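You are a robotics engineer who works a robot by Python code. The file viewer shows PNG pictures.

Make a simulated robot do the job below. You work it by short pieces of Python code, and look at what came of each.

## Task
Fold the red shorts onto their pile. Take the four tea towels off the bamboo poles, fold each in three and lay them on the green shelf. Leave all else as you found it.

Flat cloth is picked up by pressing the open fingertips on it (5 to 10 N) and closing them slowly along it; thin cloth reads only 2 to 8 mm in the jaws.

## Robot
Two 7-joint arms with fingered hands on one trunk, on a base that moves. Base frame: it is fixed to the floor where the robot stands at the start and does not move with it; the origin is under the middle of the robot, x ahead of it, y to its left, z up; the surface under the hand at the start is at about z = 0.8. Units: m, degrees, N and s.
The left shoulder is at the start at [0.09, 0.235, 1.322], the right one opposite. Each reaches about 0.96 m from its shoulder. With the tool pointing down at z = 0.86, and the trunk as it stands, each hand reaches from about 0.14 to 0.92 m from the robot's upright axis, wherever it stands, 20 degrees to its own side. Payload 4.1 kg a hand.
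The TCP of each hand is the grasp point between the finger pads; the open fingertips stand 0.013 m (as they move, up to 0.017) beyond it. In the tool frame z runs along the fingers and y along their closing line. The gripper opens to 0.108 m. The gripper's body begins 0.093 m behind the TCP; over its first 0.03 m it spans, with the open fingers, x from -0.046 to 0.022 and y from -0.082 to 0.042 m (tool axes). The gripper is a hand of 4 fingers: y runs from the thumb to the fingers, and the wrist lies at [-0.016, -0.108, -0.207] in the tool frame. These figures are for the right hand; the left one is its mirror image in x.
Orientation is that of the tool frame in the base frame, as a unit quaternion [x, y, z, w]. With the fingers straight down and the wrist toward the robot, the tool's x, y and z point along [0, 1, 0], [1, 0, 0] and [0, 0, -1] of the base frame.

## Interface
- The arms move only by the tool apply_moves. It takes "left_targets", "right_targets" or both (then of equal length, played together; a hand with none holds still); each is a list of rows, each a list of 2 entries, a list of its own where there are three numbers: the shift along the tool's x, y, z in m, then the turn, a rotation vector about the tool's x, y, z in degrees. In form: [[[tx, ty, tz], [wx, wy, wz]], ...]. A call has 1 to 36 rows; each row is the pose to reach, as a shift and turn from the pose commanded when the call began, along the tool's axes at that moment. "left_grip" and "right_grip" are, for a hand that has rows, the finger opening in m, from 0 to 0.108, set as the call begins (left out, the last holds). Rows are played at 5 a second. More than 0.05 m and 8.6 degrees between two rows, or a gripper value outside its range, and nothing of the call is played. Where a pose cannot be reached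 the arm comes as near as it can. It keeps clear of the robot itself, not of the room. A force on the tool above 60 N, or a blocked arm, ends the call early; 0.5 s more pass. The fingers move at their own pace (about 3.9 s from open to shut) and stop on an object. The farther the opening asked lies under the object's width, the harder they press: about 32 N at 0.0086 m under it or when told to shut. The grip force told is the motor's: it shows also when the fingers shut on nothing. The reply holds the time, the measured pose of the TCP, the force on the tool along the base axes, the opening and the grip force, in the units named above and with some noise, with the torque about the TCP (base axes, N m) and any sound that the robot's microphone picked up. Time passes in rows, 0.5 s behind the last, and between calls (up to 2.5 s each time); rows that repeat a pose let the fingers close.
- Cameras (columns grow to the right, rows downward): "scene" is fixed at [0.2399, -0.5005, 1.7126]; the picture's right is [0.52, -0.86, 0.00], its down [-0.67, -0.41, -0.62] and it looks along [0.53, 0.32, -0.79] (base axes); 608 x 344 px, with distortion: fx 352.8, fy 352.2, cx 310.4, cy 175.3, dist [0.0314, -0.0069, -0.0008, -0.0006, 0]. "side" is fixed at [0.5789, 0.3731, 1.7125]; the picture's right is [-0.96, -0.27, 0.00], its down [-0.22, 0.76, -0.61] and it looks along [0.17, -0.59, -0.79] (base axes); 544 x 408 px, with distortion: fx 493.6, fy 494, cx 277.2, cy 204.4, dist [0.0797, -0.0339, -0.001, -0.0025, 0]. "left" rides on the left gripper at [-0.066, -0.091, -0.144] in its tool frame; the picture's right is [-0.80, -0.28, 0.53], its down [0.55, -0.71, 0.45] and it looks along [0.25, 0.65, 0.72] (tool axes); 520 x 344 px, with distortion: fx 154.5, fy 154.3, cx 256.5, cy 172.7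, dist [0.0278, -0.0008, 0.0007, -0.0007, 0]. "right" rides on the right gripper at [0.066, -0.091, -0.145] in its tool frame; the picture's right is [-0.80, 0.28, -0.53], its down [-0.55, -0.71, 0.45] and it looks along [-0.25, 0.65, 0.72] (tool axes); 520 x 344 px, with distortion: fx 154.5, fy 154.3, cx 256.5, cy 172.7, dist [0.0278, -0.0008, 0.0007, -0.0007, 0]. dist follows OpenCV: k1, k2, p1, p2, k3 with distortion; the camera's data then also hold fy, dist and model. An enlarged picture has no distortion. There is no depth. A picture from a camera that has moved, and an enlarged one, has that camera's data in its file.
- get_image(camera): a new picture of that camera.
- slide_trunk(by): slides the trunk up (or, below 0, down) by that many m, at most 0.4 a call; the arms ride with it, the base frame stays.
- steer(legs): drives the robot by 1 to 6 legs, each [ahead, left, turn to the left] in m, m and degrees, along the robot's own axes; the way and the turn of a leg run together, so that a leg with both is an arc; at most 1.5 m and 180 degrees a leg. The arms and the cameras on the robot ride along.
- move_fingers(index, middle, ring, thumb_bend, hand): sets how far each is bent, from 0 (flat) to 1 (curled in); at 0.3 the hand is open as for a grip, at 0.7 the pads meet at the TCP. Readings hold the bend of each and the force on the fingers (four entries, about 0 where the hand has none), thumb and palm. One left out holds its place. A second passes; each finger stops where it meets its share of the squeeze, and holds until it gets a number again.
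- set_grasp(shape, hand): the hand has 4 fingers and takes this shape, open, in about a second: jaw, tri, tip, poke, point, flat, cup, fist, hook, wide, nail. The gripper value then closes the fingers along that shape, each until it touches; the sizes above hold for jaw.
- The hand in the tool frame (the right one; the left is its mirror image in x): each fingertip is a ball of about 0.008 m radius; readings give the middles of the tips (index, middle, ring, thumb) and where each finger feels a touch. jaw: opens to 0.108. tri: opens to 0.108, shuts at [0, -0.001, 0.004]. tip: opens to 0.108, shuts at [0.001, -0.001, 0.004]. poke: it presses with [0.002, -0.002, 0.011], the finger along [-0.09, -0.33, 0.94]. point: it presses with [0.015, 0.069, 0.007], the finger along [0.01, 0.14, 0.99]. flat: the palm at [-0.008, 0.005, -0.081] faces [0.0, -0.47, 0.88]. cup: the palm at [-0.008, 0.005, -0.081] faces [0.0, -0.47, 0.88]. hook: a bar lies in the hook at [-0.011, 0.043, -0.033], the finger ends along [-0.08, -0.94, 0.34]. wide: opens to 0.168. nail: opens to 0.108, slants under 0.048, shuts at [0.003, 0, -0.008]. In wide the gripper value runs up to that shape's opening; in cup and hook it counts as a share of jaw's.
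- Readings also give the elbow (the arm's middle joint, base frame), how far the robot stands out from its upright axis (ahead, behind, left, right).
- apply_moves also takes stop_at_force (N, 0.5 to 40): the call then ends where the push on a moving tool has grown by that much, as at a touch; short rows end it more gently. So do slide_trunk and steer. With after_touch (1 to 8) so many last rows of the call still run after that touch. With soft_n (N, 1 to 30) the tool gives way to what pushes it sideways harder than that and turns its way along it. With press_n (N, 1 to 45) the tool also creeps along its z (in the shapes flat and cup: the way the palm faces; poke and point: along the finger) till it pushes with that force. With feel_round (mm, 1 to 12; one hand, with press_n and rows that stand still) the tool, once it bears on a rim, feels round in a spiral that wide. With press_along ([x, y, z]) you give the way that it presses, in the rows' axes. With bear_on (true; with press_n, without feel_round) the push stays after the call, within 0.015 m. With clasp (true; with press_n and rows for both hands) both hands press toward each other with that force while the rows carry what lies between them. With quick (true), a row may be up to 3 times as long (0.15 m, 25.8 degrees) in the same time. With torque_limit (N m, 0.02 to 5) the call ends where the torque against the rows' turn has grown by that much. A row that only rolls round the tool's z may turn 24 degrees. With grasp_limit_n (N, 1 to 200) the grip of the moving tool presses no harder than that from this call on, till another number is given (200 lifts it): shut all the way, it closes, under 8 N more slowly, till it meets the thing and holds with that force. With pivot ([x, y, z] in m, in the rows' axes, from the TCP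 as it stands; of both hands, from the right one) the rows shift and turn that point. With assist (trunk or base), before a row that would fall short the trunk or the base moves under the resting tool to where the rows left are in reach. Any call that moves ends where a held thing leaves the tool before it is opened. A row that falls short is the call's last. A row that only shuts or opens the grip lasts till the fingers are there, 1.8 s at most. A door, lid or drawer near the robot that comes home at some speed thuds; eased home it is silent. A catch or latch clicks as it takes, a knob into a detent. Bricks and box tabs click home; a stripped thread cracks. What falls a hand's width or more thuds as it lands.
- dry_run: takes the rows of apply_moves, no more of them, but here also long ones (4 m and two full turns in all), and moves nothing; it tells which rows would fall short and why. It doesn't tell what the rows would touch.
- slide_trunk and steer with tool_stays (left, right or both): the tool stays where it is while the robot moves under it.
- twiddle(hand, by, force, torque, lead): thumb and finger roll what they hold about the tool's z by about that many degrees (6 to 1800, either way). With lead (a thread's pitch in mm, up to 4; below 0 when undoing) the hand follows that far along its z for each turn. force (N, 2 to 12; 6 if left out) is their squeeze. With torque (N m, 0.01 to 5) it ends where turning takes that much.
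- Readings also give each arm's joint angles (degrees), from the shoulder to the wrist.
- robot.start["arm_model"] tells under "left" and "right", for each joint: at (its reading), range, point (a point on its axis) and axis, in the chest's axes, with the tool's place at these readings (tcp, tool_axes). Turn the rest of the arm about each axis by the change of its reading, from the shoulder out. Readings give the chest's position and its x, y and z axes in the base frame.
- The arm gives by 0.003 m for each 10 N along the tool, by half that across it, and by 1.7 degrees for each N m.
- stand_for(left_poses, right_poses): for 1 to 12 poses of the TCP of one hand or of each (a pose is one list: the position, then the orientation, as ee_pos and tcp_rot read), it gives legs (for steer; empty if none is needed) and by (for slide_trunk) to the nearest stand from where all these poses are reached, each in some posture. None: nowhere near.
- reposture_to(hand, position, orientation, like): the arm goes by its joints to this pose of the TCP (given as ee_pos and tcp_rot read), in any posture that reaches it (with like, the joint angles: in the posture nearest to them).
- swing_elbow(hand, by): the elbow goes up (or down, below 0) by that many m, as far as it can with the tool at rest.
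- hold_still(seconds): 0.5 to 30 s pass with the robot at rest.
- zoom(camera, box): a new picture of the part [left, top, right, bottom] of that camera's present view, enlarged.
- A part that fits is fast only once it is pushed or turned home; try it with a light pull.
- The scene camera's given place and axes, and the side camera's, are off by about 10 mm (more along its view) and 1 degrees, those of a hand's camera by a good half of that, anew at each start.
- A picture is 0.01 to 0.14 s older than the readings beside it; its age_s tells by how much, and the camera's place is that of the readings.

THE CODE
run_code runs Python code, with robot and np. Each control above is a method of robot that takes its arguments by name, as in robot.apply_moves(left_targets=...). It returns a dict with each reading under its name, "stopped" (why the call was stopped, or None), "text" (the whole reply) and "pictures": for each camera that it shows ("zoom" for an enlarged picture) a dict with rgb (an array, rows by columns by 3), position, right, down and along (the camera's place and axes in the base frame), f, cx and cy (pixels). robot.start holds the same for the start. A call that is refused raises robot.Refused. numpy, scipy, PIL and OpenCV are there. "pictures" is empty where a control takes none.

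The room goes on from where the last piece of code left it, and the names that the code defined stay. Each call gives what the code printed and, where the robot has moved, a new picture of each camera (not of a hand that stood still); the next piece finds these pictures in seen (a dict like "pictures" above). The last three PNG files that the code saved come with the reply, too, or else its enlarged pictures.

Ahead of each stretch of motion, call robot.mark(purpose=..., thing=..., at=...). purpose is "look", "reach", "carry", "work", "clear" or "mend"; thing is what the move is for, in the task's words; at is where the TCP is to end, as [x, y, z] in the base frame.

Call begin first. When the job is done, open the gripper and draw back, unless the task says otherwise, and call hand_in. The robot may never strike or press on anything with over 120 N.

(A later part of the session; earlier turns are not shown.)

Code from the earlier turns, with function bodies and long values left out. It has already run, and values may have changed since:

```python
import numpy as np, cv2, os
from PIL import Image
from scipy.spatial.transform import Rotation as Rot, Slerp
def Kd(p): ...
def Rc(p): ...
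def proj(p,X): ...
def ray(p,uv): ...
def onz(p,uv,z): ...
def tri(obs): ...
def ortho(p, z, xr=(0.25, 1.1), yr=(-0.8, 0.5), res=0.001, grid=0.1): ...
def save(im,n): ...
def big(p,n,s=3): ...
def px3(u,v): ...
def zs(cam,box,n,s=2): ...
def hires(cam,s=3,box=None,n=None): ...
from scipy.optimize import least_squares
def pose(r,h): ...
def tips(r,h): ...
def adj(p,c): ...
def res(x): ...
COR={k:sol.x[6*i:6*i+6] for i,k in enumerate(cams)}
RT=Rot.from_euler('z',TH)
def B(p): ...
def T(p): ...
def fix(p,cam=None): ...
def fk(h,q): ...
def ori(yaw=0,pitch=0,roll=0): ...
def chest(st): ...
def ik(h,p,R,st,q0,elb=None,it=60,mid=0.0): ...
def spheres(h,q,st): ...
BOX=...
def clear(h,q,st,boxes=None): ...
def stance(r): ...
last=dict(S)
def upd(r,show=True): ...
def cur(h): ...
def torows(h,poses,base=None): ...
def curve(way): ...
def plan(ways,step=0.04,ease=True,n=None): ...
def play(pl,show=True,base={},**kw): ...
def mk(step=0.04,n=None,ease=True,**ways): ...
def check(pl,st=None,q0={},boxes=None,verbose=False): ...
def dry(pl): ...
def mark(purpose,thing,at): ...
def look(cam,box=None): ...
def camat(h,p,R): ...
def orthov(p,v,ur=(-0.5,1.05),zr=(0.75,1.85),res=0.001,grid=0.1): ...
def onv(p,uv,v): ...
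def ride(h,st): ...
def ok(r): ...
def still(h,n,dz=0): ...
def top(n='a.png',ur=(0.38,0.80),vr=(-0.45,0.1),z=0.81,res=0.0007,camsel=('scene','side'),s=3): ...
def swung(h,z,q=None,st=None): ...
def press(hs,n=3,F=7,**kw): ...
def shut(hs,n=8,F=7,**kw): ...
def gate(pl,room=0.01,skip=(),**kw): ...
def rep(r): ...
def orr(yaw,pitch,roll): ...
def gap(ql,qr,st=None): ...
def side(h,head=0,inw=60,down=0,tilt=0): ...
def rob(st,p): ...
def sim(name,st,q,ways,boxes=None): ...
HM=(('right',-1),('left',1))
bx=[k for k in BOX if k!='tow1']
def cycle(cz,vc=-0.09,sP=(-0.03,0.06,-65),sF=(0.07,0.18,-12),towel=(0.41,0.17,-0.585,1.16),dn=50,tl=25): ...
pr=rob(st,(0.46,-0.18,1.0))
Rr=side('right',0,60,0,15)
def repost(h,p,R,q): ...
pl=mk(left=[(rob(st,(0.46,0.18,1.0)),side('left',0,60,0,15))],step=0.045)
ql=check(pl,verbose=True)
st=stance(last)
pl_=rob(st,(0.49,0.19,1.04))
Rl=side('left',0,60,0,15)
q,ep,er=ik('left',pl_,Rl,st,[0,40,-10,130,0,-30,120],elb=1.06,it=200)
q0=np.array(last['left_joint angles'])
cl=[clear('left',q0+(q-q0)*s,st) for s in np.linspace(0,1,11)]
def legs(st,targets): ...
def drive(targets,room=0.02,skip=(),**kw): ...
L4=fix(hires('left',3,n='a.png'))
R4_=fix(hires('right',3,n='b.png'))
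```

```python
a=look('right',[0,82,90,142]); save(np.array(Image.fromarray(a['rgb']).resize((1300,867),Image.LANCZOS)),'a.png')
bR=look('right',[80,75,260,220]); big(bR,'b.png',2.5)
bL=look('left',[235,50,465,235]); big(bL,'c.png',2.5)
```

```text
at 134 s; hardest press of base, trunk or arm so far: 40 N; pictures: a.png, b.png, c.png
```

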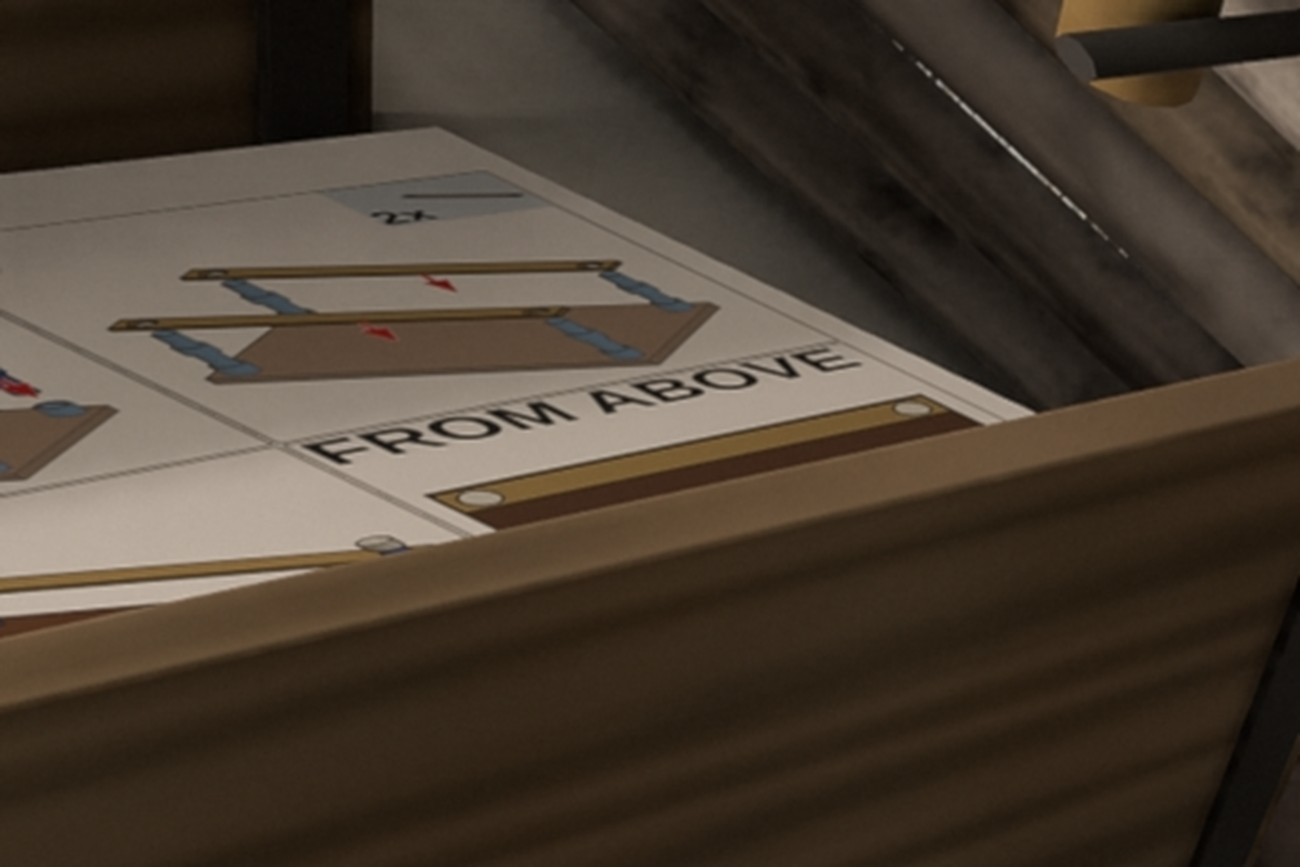

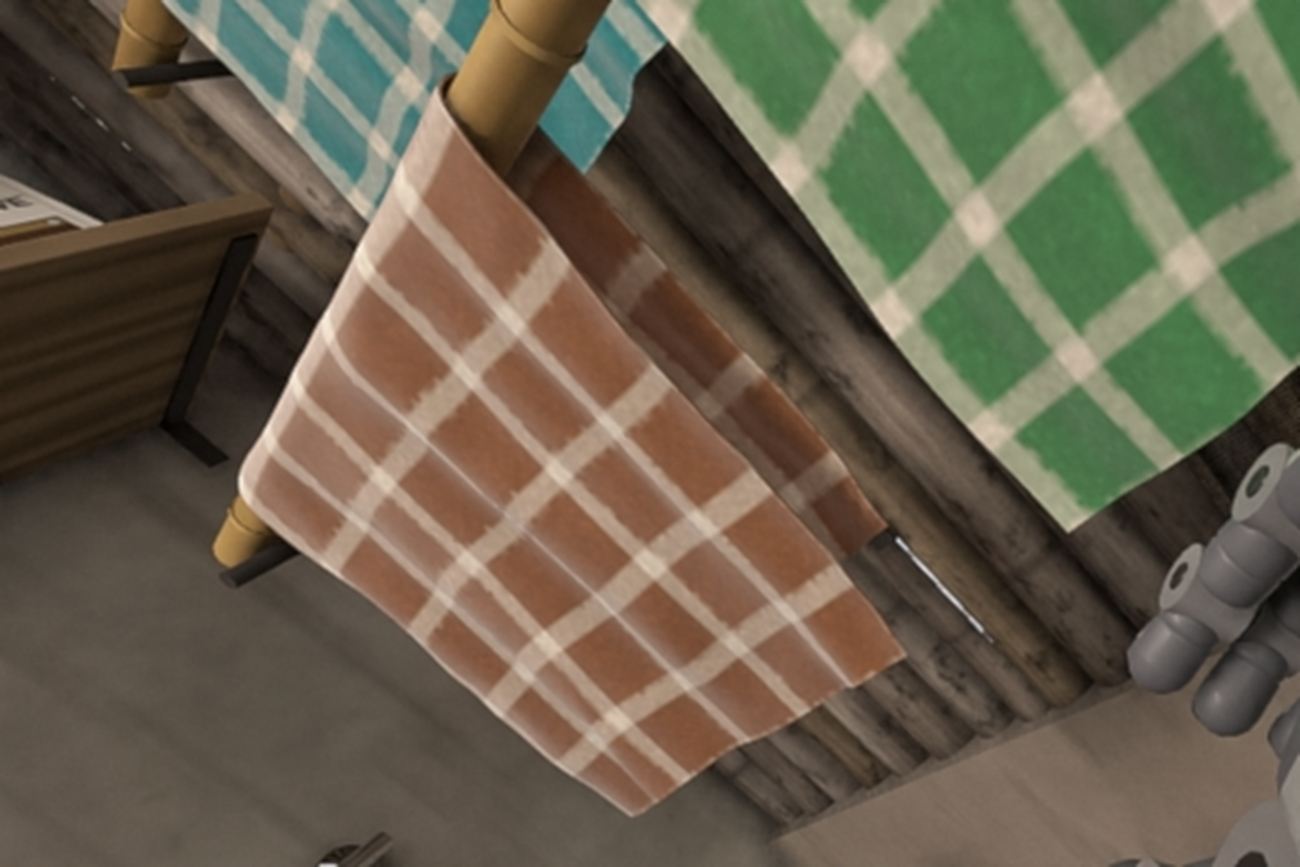

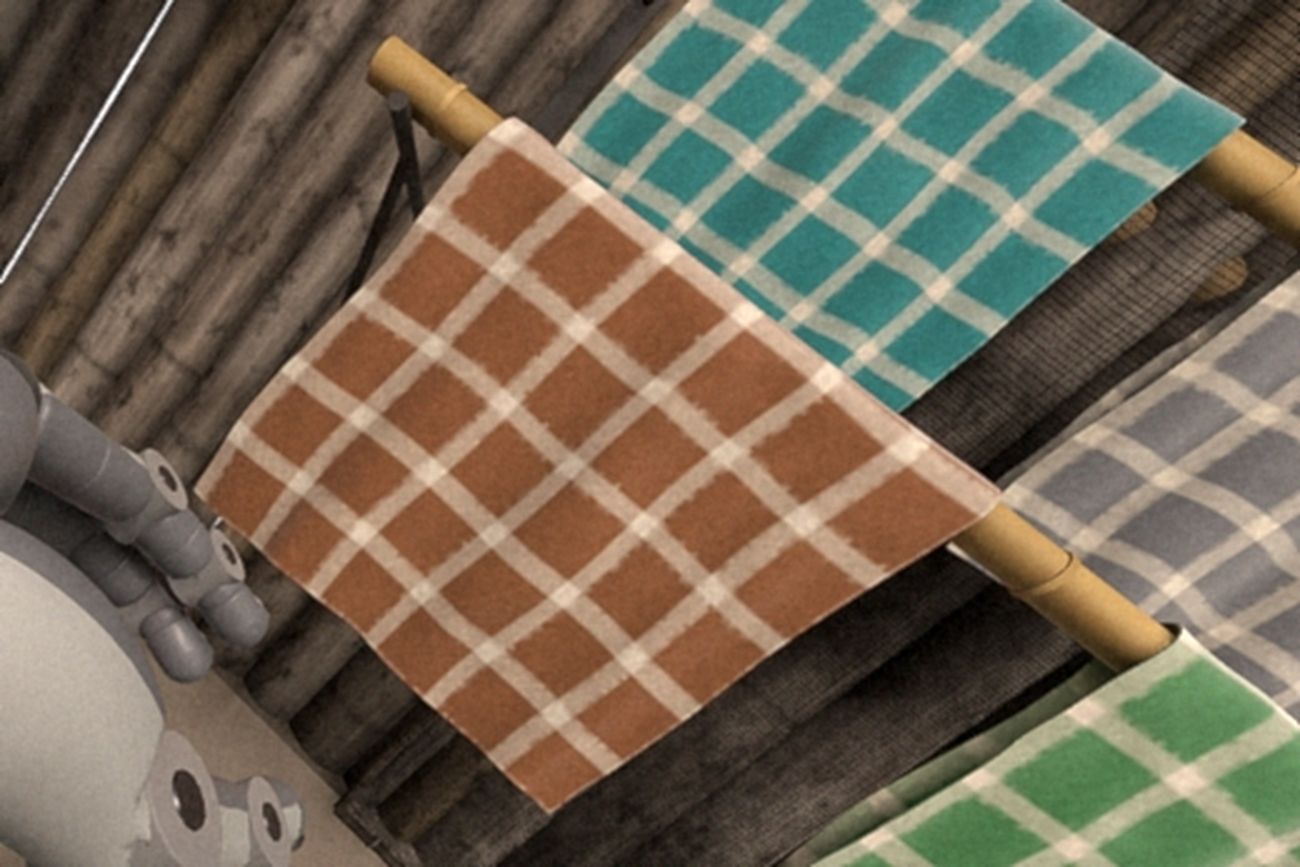

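```python
def t2(pa,a,pb,b,s=2.5):
    X,e=tri([(pa,np.array(a,float)/s),(pb,np.array(b,float)/s)]); return X,e
def onu(p,uv,u):
    d=ray(p,uv); o=np.array(p['position']); t=(u-o[0])/d[:,0]; return o+d*t[:,None]
for n,a_,b_ in [('R top',(440,90),(1001,492)),('R s1',(560,255),(882,578)),('R s2',(663,378),(783,645)),('R s3',(765,485),(695,713)),('R s4',(843,577),(615,767)),('R c',(906,657),(551,811)),
              ('L top',(240,485),(508,118)),('L s1',(335,568),(420,216)),('L s2',(418,635),(355,295)),('L s3',(497,712),(288,368)),('L s4',(568,772),(230,433)),('L c',(637,815),(195,490)),
              ('pole end',(225,552),(380,58)),('rod end',(226,579),(398,101))]:
    print(n,*t2(bR,a_,bL,b_))
for u in(0.135,0.145): print(u,onu(bR,np.array([(648,250),(752,365),(840,462),(889,525)])/2.5,u))
print('green BL',tri([(L4,np.array((1078.,751))),(R4_,np.array((729.,492)))]),'TL',tri([(L4,np.array((1373.,552))),(R4_,np.array((470.,152)))]))
print('brace',onu(L4,[(884,258),(845,345),(892,295)],0.473))
```

```text
R top [ 0.1499 -0.5873  1.2528] [2.3, 1.8]
R s1 [ 0.1559 -0.5803  1.1946] [2.9, 2.3]
R s2 [ 0.1605 -0.5791  1.1447] [3.1, 2.4]
R s3 [ 0.1612 -0.5791  1.0935] [2.9, 2.3]
R s4 [ 0.1653 -0.5785  1.0468] [1.8, 1.4]
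R c [ 0.1692 -0.5762  1.0055] [2.2, 1.7]
L top [ 0.43   -0.58    1.2498] [0.2, 0.1]
L s1 [ 0.4337 -0.5803  1.1945] [1.8, 1.7]
L s2 [ 0.4348 -0.5812  1.146 ] [1.7, 1.6]
L s3 [ 0.4381 -0.5781  1.0931] [0.1, 0.1]
L s4 [ 0.4413 -0.5789  1.0443] [0.1, 0.1]
L c [ 0.4378 -0.5836  1.0021] [1.0, 1.0]
pole end [ 0.5014 -0.5824  1.2406] [3.3, 3.3]
rod end [ 0.4728 -0.5605  1.2234] [1.9, 1.8]
0.135 [[ 0.135  -0.5925  1.1758]
 [ 0.135  -0.5914  1.1256]
 [ 0.135  -0.5904  1.0795]
 [ 0.135  -0.5864  1.0499]]
0.145 [[ 0.145  -0.603   1.1793]
 [ 0.145  -0.6018  1.1272]
 [ 0.145  -0.6008  1.0794]
 [ 0.145  -0.5967  1.0486]]
green BL (array([ 0.0651, -0.5802,  1.0131]), [1.8, 2.0]) TL (array([ 0.0573, -0.5928,  1.2565]), [1.4, 1.5])
brace [[ 0.473  -0.6371  1.2202]
 [ 0.473  -0.7275  1.1462]
 [ 0.473  -0.7551  1.2212]]
at 134 s; hardest press of base, trunk or arm so far: 40 N; pictures: none, as the robot has not moved
```

```python
BOX['pole1']=([-.31,-.606,1.225],[.505,-.577,1.256]); BOX['rod']=([.466,-.92,1.215],[.48,-.558,1.23]); BOX['brace']=([.466,-.92,1.0],[.48,-.70,1.22]); BOX['brace2']=([.466,-.70,1.16],[.48,-.63,1.22])
BOX['pole2']=([-.31,-.76,1.475],[.505,-.73,1.51])
def tcp_for(h,R,tip):
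    f=np.array(last[h+'_fingertips']); off=(f[0]+f[1])/2; off[0]=0
    return np.array(tip)-R.apply(off)
RS={h:side(h,-90,56,0,12) for h in('left','right')}
zg=1.138
pre={'left':tcp_for('left',RS['left'],(0.436+0.02,-0.55,zg)),'right':tcp_for('right',RS['right'],(0.160-0.022,-0.55,zg))}
print(pre)
mark('reach','brown tea towel',pre['left'])
pl=mk(left=[(pre['left']+[0,0.05,-0.02],RS['left']),(pre['left'],RS['left'])],right=[(pre['right']+[-0.02,0.04,-0.02],RS['right']),(pre['right'],RS['right'])],step=0.04)
gate(pl,room=0.02,skip=['tow1'])
cR=look('right',[130,50,350,290]); big(cR,'b.png',2.5)
cL=look('left',[170,50,390,290]); big(cL,'c.png',2.5)
```

```text
{'left': array([ 0.4452, -0.5269,  1.1357]), 'right': array([ 0.1487, -0.5259,  1.1357])}
left 8 rows; least room [0.058, 'knuckle', 'rod', 7] err 0.0 end q [ 35.  61. -41.  92. -24.  10. 170.]
right 8 rows; least room [0.071, 'knuckle', 'pole1', 7] err 0.0 end q [ 30.  22. -50. 126. -39. -83. 139.]
t 137.1 | stance [ -0.02    0.057 -68.3     1.249]
  left [ 0.4452 -0.5274  1.1357] F [1.7 4.7 1. ] w 0.0367 g 0.1 ff [0.1, 0.0, 0.1, 0.0, 0.1, 0.1] q [ 36.  63. -44.  99.   0.   4. 148.]
  right [ 0.1488 -0.5265  1.1353] F [ 2.3  0.8 -1.5] w 0.0355 g 0.0 ff [0.0, 0.0, 0.0, 0.0, 0.0, 0.0] q [ 27.  18. -47. 126. -40. -81. 134.]
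at 137 s; hardest press of base, trunk or arm so far: 40 N; pictures: scene, right, left, side, b.png, c.png
```

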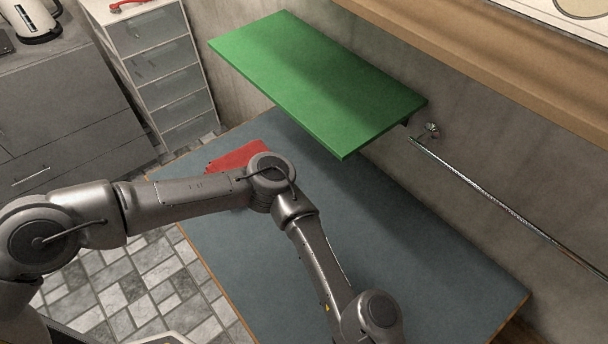

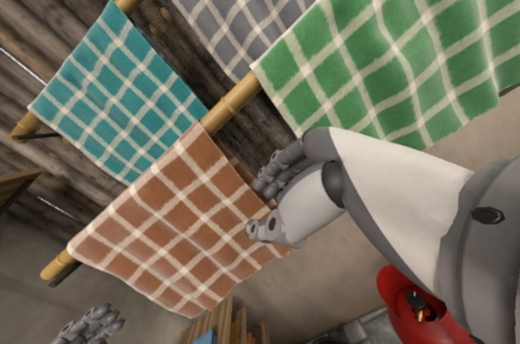

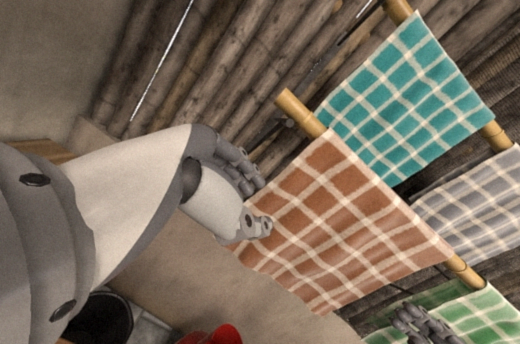

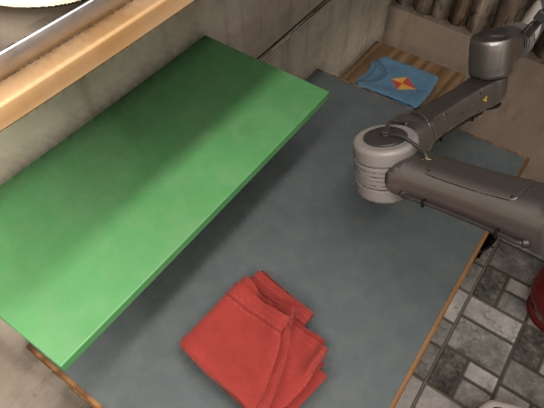

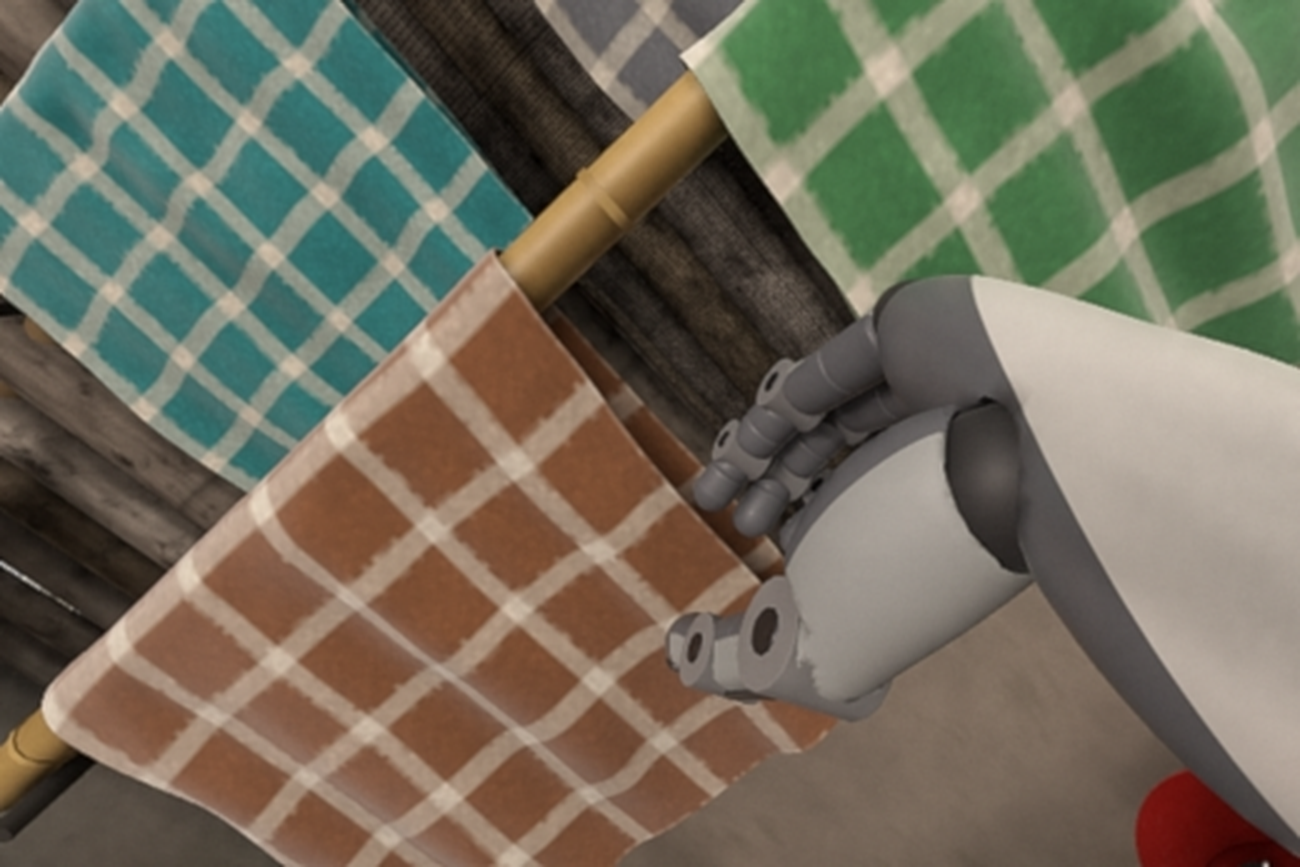

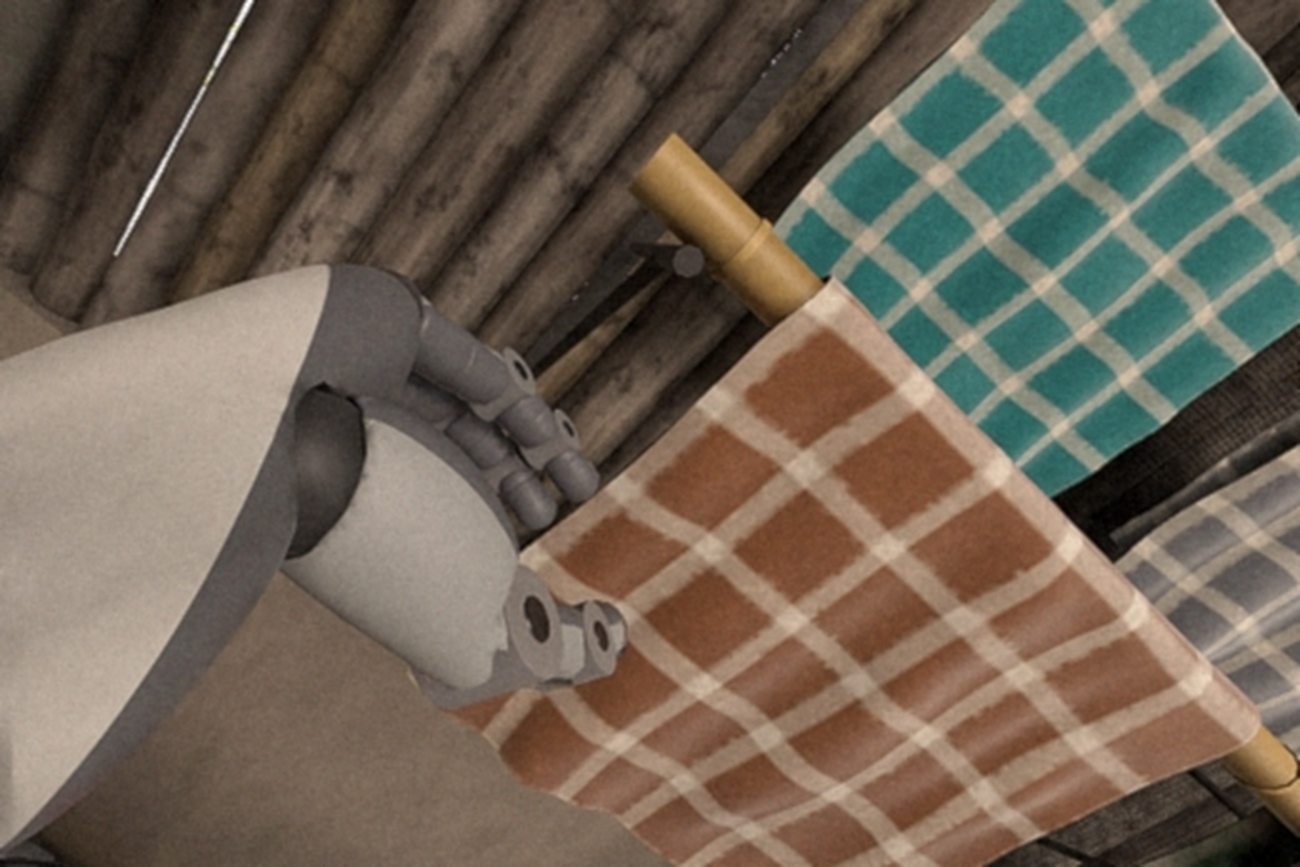

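```python
obs={}
def add(view,name,uv): obs.setdefault(name,[]).append((view,np.array(uv,float)/2.5))
V={'bL':(bL,'left'),'bR':(bR,'right'),'cL':(cL,'left'),'cR':(cR,'right')}
for view,rows in {'cL':{1:[(802,468),(888,548),(963,617),(1030,675),(1083,727)],2:[(712,548),(793,618),(865,680),(928,733),(985,785)],3:[(628,617),(700,688),(765,737),(835,793),None]},
 'cR':{1:[(215,718),(283,670),(355,600),(432,525),(515,464)],2:[(300,772),(360,727),(433,668),(513,605),(597,553)],3:[(385,835),(445,795),(525,735),(597,678),None]},
 'bL':{1:[(503,265),(579,322),(655,386),(728,452),(805,517)],2:[(434,347),(503,403),(573,462),(645,522),(712,584)],3:[(361,417),(430,470),(495,532),(565,593),(636,657)]},
 'bR':{1:[(355,525),(382,480),(415,430),(465,370),(510,322)],2:[(445,598),(468,562),(508,520),(557,470),(612,427)],3:[(522,668),(547,642),(598,600),(650,565),(706,525)]}}.items():
    for r_,L_ in rows.items():
        for c_,uv in enumerate(L_):
            if uv: add(view,f'r{r_}c{c_+1}',uv)
for name,d in {'Rs1':dict(bR=(560,255),bL=(882,578),cR=(596,392),cL=(1135,783)),'Rs2':dict(bR=(663,378),bL=(783,645),cR=(675,492),cL=(1035,835)),
   'Ls1':dict(bR=(335,568),bL=(420,216),cL=(705,400),cR=(160,785)),'Ls2':dict(bR=(418,635),bL=(355,295),cL=(612,485),cR=(255,840)),
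   'rod':dict(bR=(226,579),bL=(398,101),cL=(686,261),cR=(3,828)),'b1':dict(bR=(648,250),cR=(632,395)),'b3':dict(bR=(840,462),cR=(772,547))}.items():
    for k,uv in d.items(): add(k,name,uv)
names=list(obs); X0=np.array([tri([(V[k][0],uv) for k,uv in obs[n]])[0] for n in names])
tipobs=[('cL',(573,477),0),('cL',(532,505),1),('cR',(716,488),0),('cR',(757,512),1)]
TP={h:T(tips(last,h)) for h in('left','right')}
def res(x):
    C={k:adj(p,x[:6] if h=='left' else x[6:12]) for k,(p,h) in V.items()}; X=x[12:].reshape(-1,3)
    r=list(x[:12]/np.tile([.003]*3+[np.radians(.4)]*3,2))
    for n,P in zip(names,X):
        for k,uv in obs[n]: r+=list((proj(C[k],P)[0]-uv)/1.2)
    for k,uv,i in tipobs: r+=list((proj(C[k],TP[V[k][1]][i])[0]-np.array(uv)/2.5)/2)
    return np.array(r)
sol=least_squares(res,np.r_[np.zeros(12),X0.ravel()],loss='soft_l1')
print(sol.x[:3],np.degrees(sol.x[3:6]),sol.x[6:9],np.degrees(sol.x[9:12]),np.sqrt(np.mean(res(sol.x)**2)))
for n,P in zip(names,sol.x[12:].reshape(-1,3)):
    if n[0]!='r' or n=='rod' or n[1]=='2': print(n,P)
print(TP)
```

```text
[ 0.0012  0.002  -0.0016] [-0.1486  0.4078 -0.5621] [-0.0008 -0.0001 -0.0008] [-0.1844 -0.4529  0.1604] 0.7513663519240934
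r2c1 [ 0.3839 -0.5832  1.149 ]
r2c2 [ 0.3378 -0.5785  1.1496]
r2c3 [ 0.2912 -0.5791  1.1489]
r2c4 [ 0.245 -0.582  1.148]
r2c5 [ 0.2009 -0.5819  1.1441]
Rs1 [ 0.154  -0.5826  1.1927]
Rs2 [ 0.1588 -0.5813  1.1424]
Ls1 [ 0.4319 -0.5811  1.1924]
Ls2 [ 0.4339 -0.5821  1.1429]
rod [ 0.4736 -0.5648  1.2231]
b1 [ 0.1492 -0.6092  1.1801]
b3 [ 0.1519 -0.6112  1.0788]
{'left': array([[ 0.4532, -0.5504,  1.1465],
       [ 0.4577, -0.5509,  1.128 ],
       [ 0.4655, -0.5492,  1.1121],
       [ 0.4284, -0.5078,  1.1301]]), 'right': array([[ 0.1408, -0.5507,  1.1459],
       [ 0.1354, -0.5505,  1.1277],
       [ 0.1289, -0.5487,  1.1103],
       [ 0.1652, -0.5048,  1.1298]])}
at 137 s; hardest press of base, trunk or arm so far: 40 N; pictures: none, as the robot has not moved
```

```python
COR['left']=COR['left']+sol.x[:6]; COR['right']=COR['right']+sol.x[6:12]
def slipin(edge,vgap,z,depth=0.013,out=0.019):
    ways={}
    for h,m in HM:
        a=tcp_for(h,RS[h],(edge[h]+m*out,vgap+0.008,z)); b=tcp_for(h,RS[h],(edge[h]+m*(out-0.008),vgap,z)); c=tcp_for(h,RS[h],(edge[h]-m*depth,vgap,z))
        ways[h]=[(a,RS[h]),(b,RS[h]),(c,RS[h])]
    return mk(step=0.016,**ways),ways['left'][-1][0]
pl,at=slipin({'left':0.434,'right':0.159},-0.595,zg)
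mark('reach','brown tea towel',at)
gate(pl,room=0.015,skip=['tow1'])
cR=look('right',[190,110,330,260]); big(cR,'b.png',2)
cL=look('left',[190,110,330,260]); big(cL,'c.png',2)
```

```text
right 6 rows; least room [0.053, 'knuckle', 'pole1', 3] err 0.0 end q [ 31.  17. -44. 116. -37. -76. 137.]
left 6 rows; least room [0.037, 'knuckle', 'brace2', 4] err 0.0 end q [ 42.  57. -50.  95.  -0.   0. 148.]
t 139.2 | stance [ -0.02    0.056 -68.3     1.25 ]
  left [ 0.4106 -0.5716  1.1364] F [ 0.7  1.3 -1. ] w 0.0367 g 0.1 ff [0.0, 0.0, 0.0, 0.1, 0.0, 0.1] q [ 42.  58. -49.  96.   1.   0. 147.]
  right [ 0.1819 -0.5709  1.1361] F [ 0.5  1.4 -1.8] w 0.0355 g 0.1 ff [0.0, 0.1, 0.0, 0.1, 0.0, 0.0] q [ 32.  17. -45. 117. -38. -77. 137.]
at 139 s; hardest press of base, trunk or arm so far: 40 N; pictures: scene, right, left, side, b.png, c.png
```

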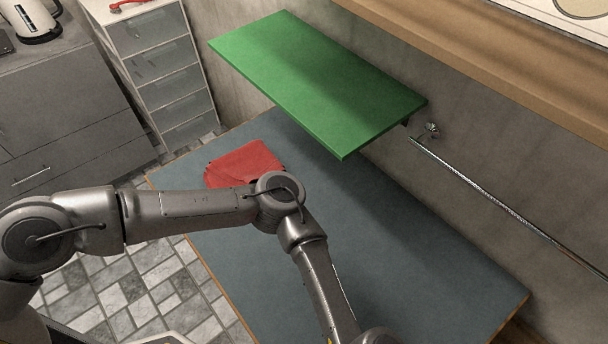

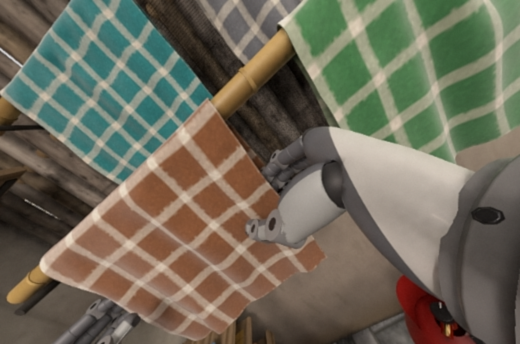

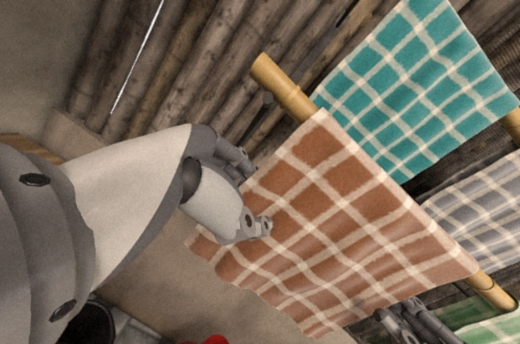

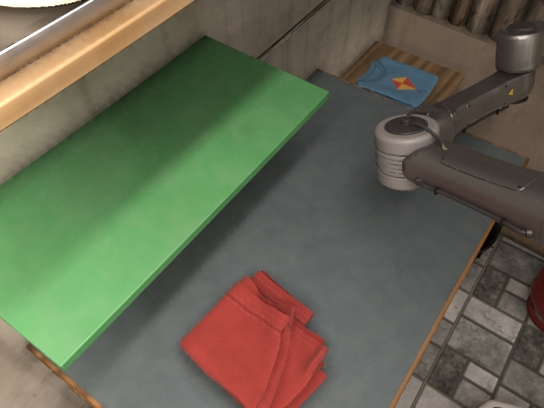

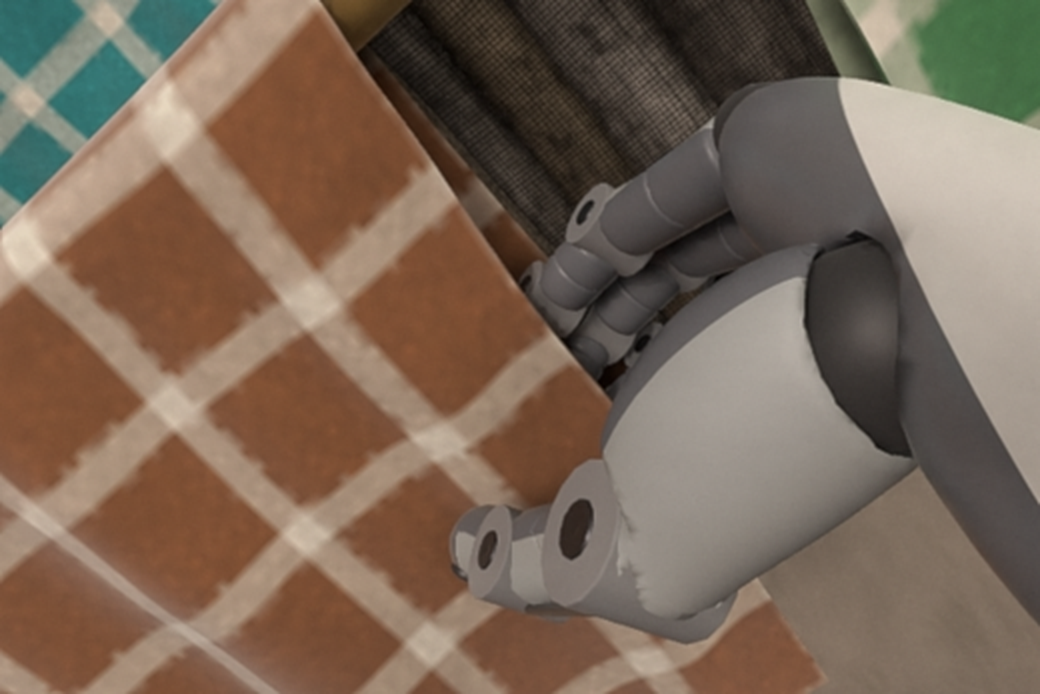

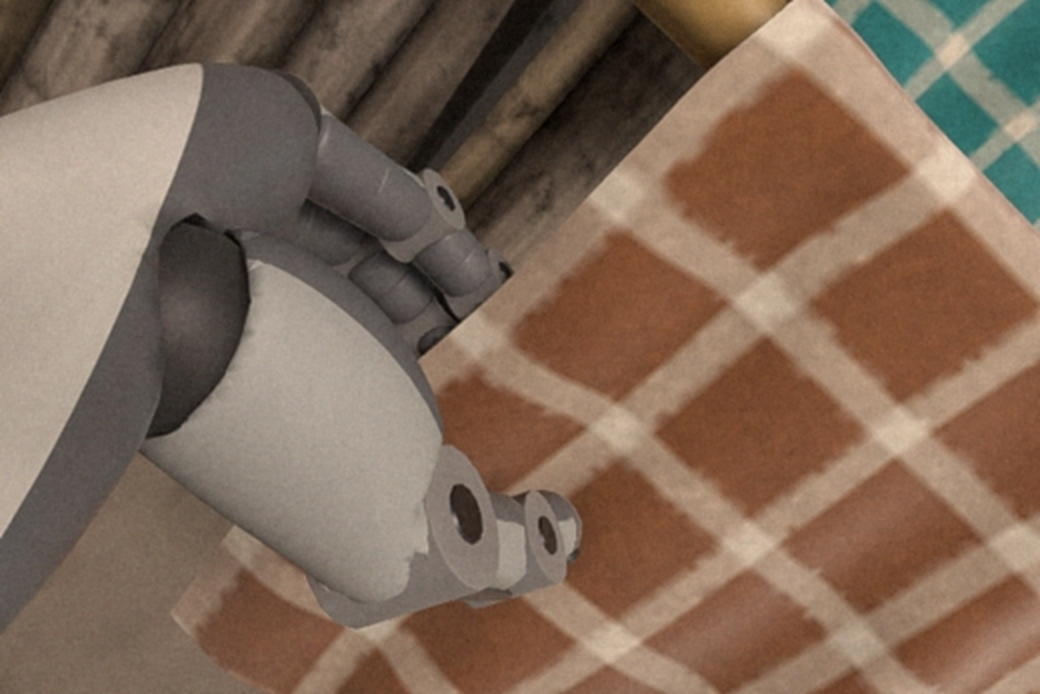

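```python
def pair(c,head,half,inw=56,down=0,tilt=12):
    d=Rot.from_euler('z',head,degrees=True).apply([0,1,0])
    return {h:(np.array(c,float)+d*m*half,side(h,head,inw,down,tilt)) for h,m in HM}
def mk2(ps,step=0.04): return mk(step=step,**{h:[p[h] for p in ps] for h in('left','right')})
def grip2(n=7): return ok(upd(robot.apply_moves(left_targets=still('',n),right_targets=still('',n),left_grip=0,right_grip=0)))
mark('work','brown tea towel',cur('left')[0])
grip2(7)
cR=look('right',[190,110,330,260]); cL=look('left',[190,110,330,260]); save(np.hstack([cL['rgb'],cR['rgb']]),'a.png')
st=stance(last); hf=0.119
ps=[pair((0.29,-0.50,1.11),-90,hf),pair((0.255,-0.39,1.05),-84,hf,tilt=16),pair(rob(st,(0.45,0.02,1.0)),st[2],hf,tilt=22)]
pl=mk2(ps,0.03)
mark('carry','brown tea towel',ps[-1]['left'][0])
gate(pl,room=0.015,skip=['tow1'])
cR=look('right',[0,60,330,344]); big(cR,'b.png',2)
cL=look('left',[190,60,520,344]); big(cL,'c.png',2)
```

```text
t 142.3 | stance [ -0.02    0.056 -68.3     1.25 ]
  left [ 0.41   -0.5714  1.1368] F [-0.7  1.3 -1.2] w 0.0 g 32.3 ff [0.0, 0.0, 0.0, 0.1, 0.0, 0.1] q [ 42.  58. -49.  96.   1.   0. 147.]
  right [ 0.1817 -0.5707  1.136 ] F [ 1.2  1.2 -2.2] w 0.0 g 32.1 ff [0.0, 0.0, 0.1, 0.0, 0.0, 0.0] q [ 32.  17. -45. 117. -38. -77. 137.]
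left 13 rows; least room [0.048, 'knuckle', 'rod', 0] err 0.0 end q [-13.  38. -38. 136. -42. -35. 131.]
right 13 rows; least room [0.063, 'knuckle', 'pole1', 0] err 0.0 end q [  4.  49. -60. 135. -54. -53. 152.]
t 147.4 | stance [ -0.022   0.059 -68.3     1.249]
  left [ 0.2774 -0.3091  0.9997] F [-0.3  1.3  1. ] w 0.0 g 31.2 ff [0.1, 0.1, 0.0, 0.0, 0.0, 0.0] q [-13.  41. -38. 136. -43. -35. 133.]
  right [ 0.0556 -0.3991  0.9993] F [ 1.5 -0.5 -2.9] w 0.0 g 31.8 ff [0.0, 0.1, 0.0, 0.0, 0.0, 0.0] q [  5.  49. -60. 135. -54. -54. 152.]
at 149 s; hardest press of base, trunk or arm so far: 40 N; pictures: scene, right, left, side, a.png, b.png, c.png
```

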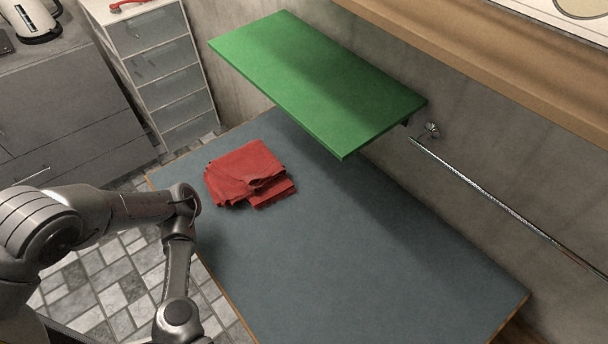

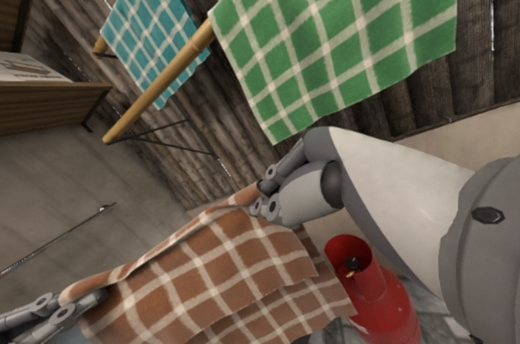

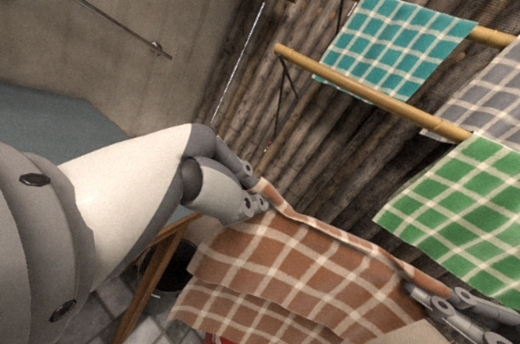

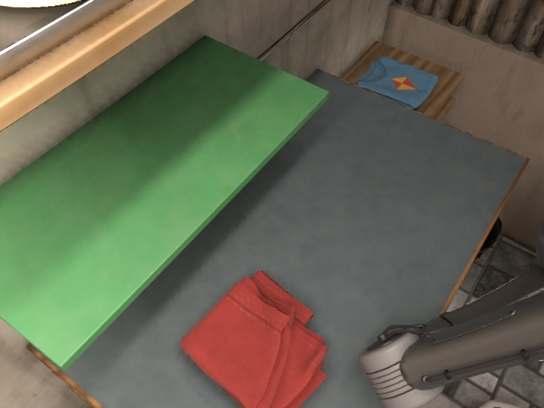

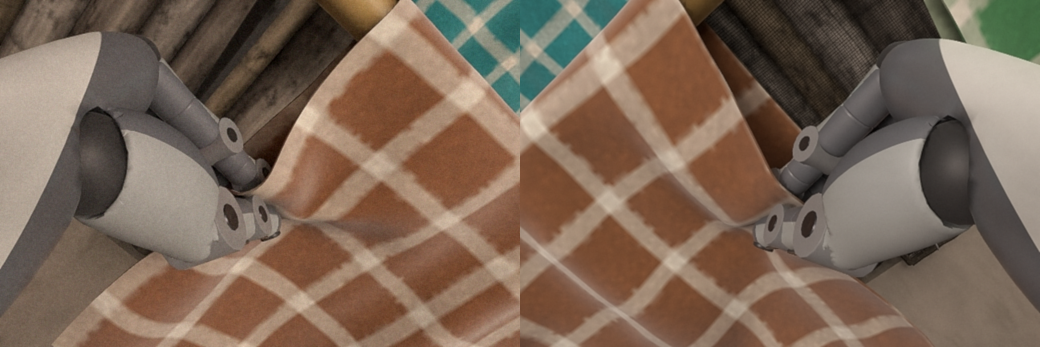

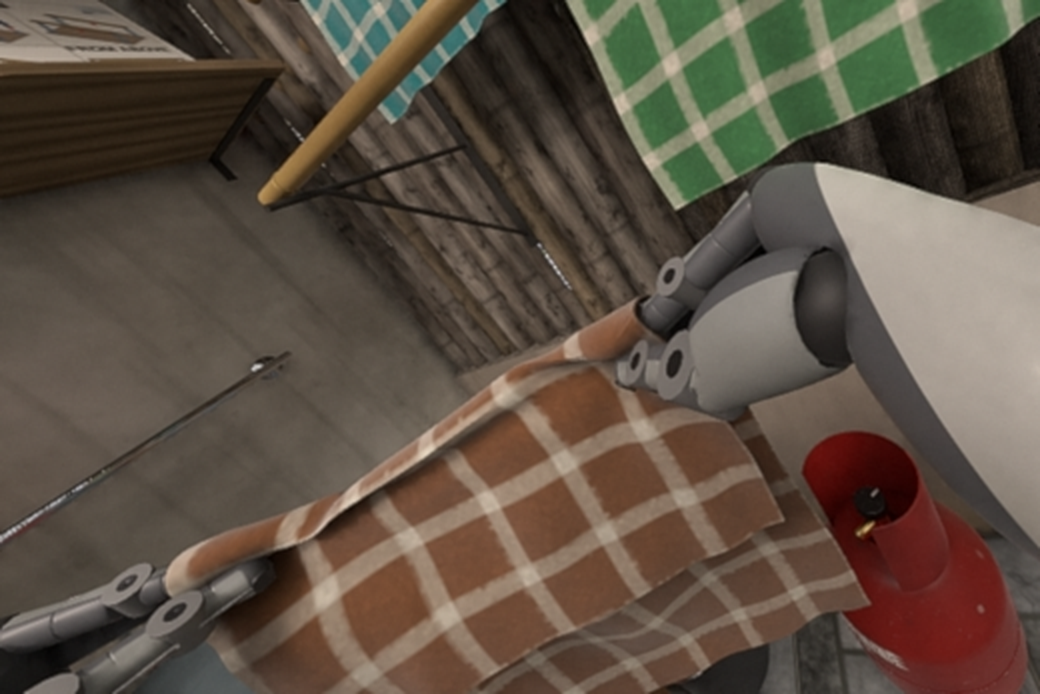

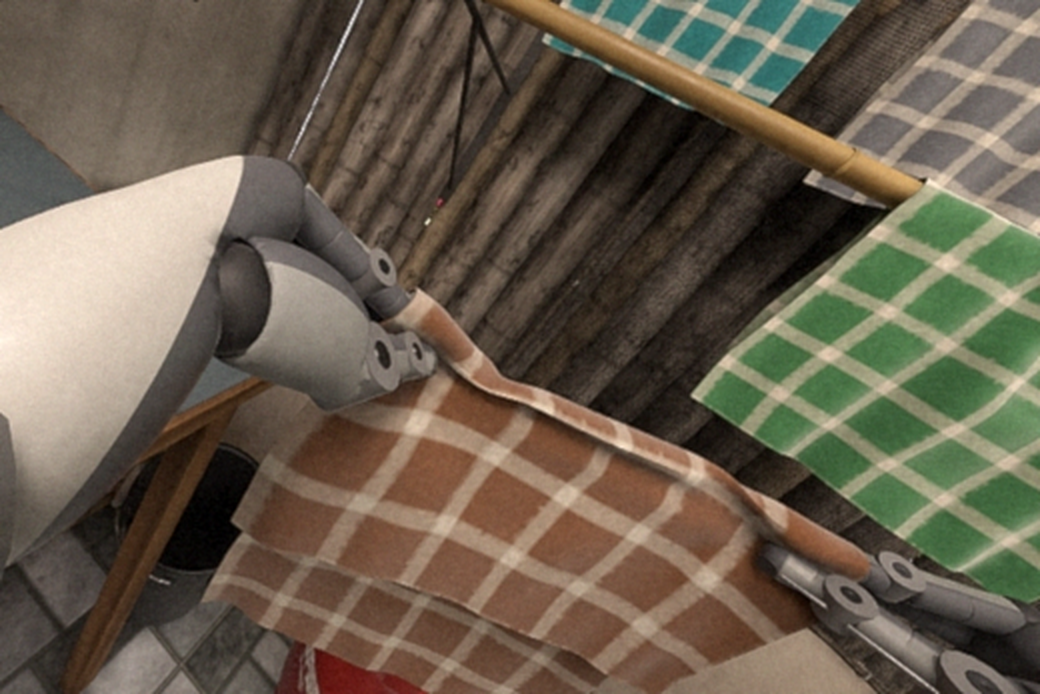

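```python
import time
big(look('scene'),'a.png',2.2); big(look('side'),'b.png',2.2)
save(np.hstack([cv2.resize(look(h)['rgb'],None,fx=1.7,fy=1.7,interpolation=cv2.INTER_CUBIC) for h in('left','right')]),'c.png')
```

```text
at 150 s; hardest press of base, trunk or arm so far: 40 N; pictures: a.png, b.png, c.png
```

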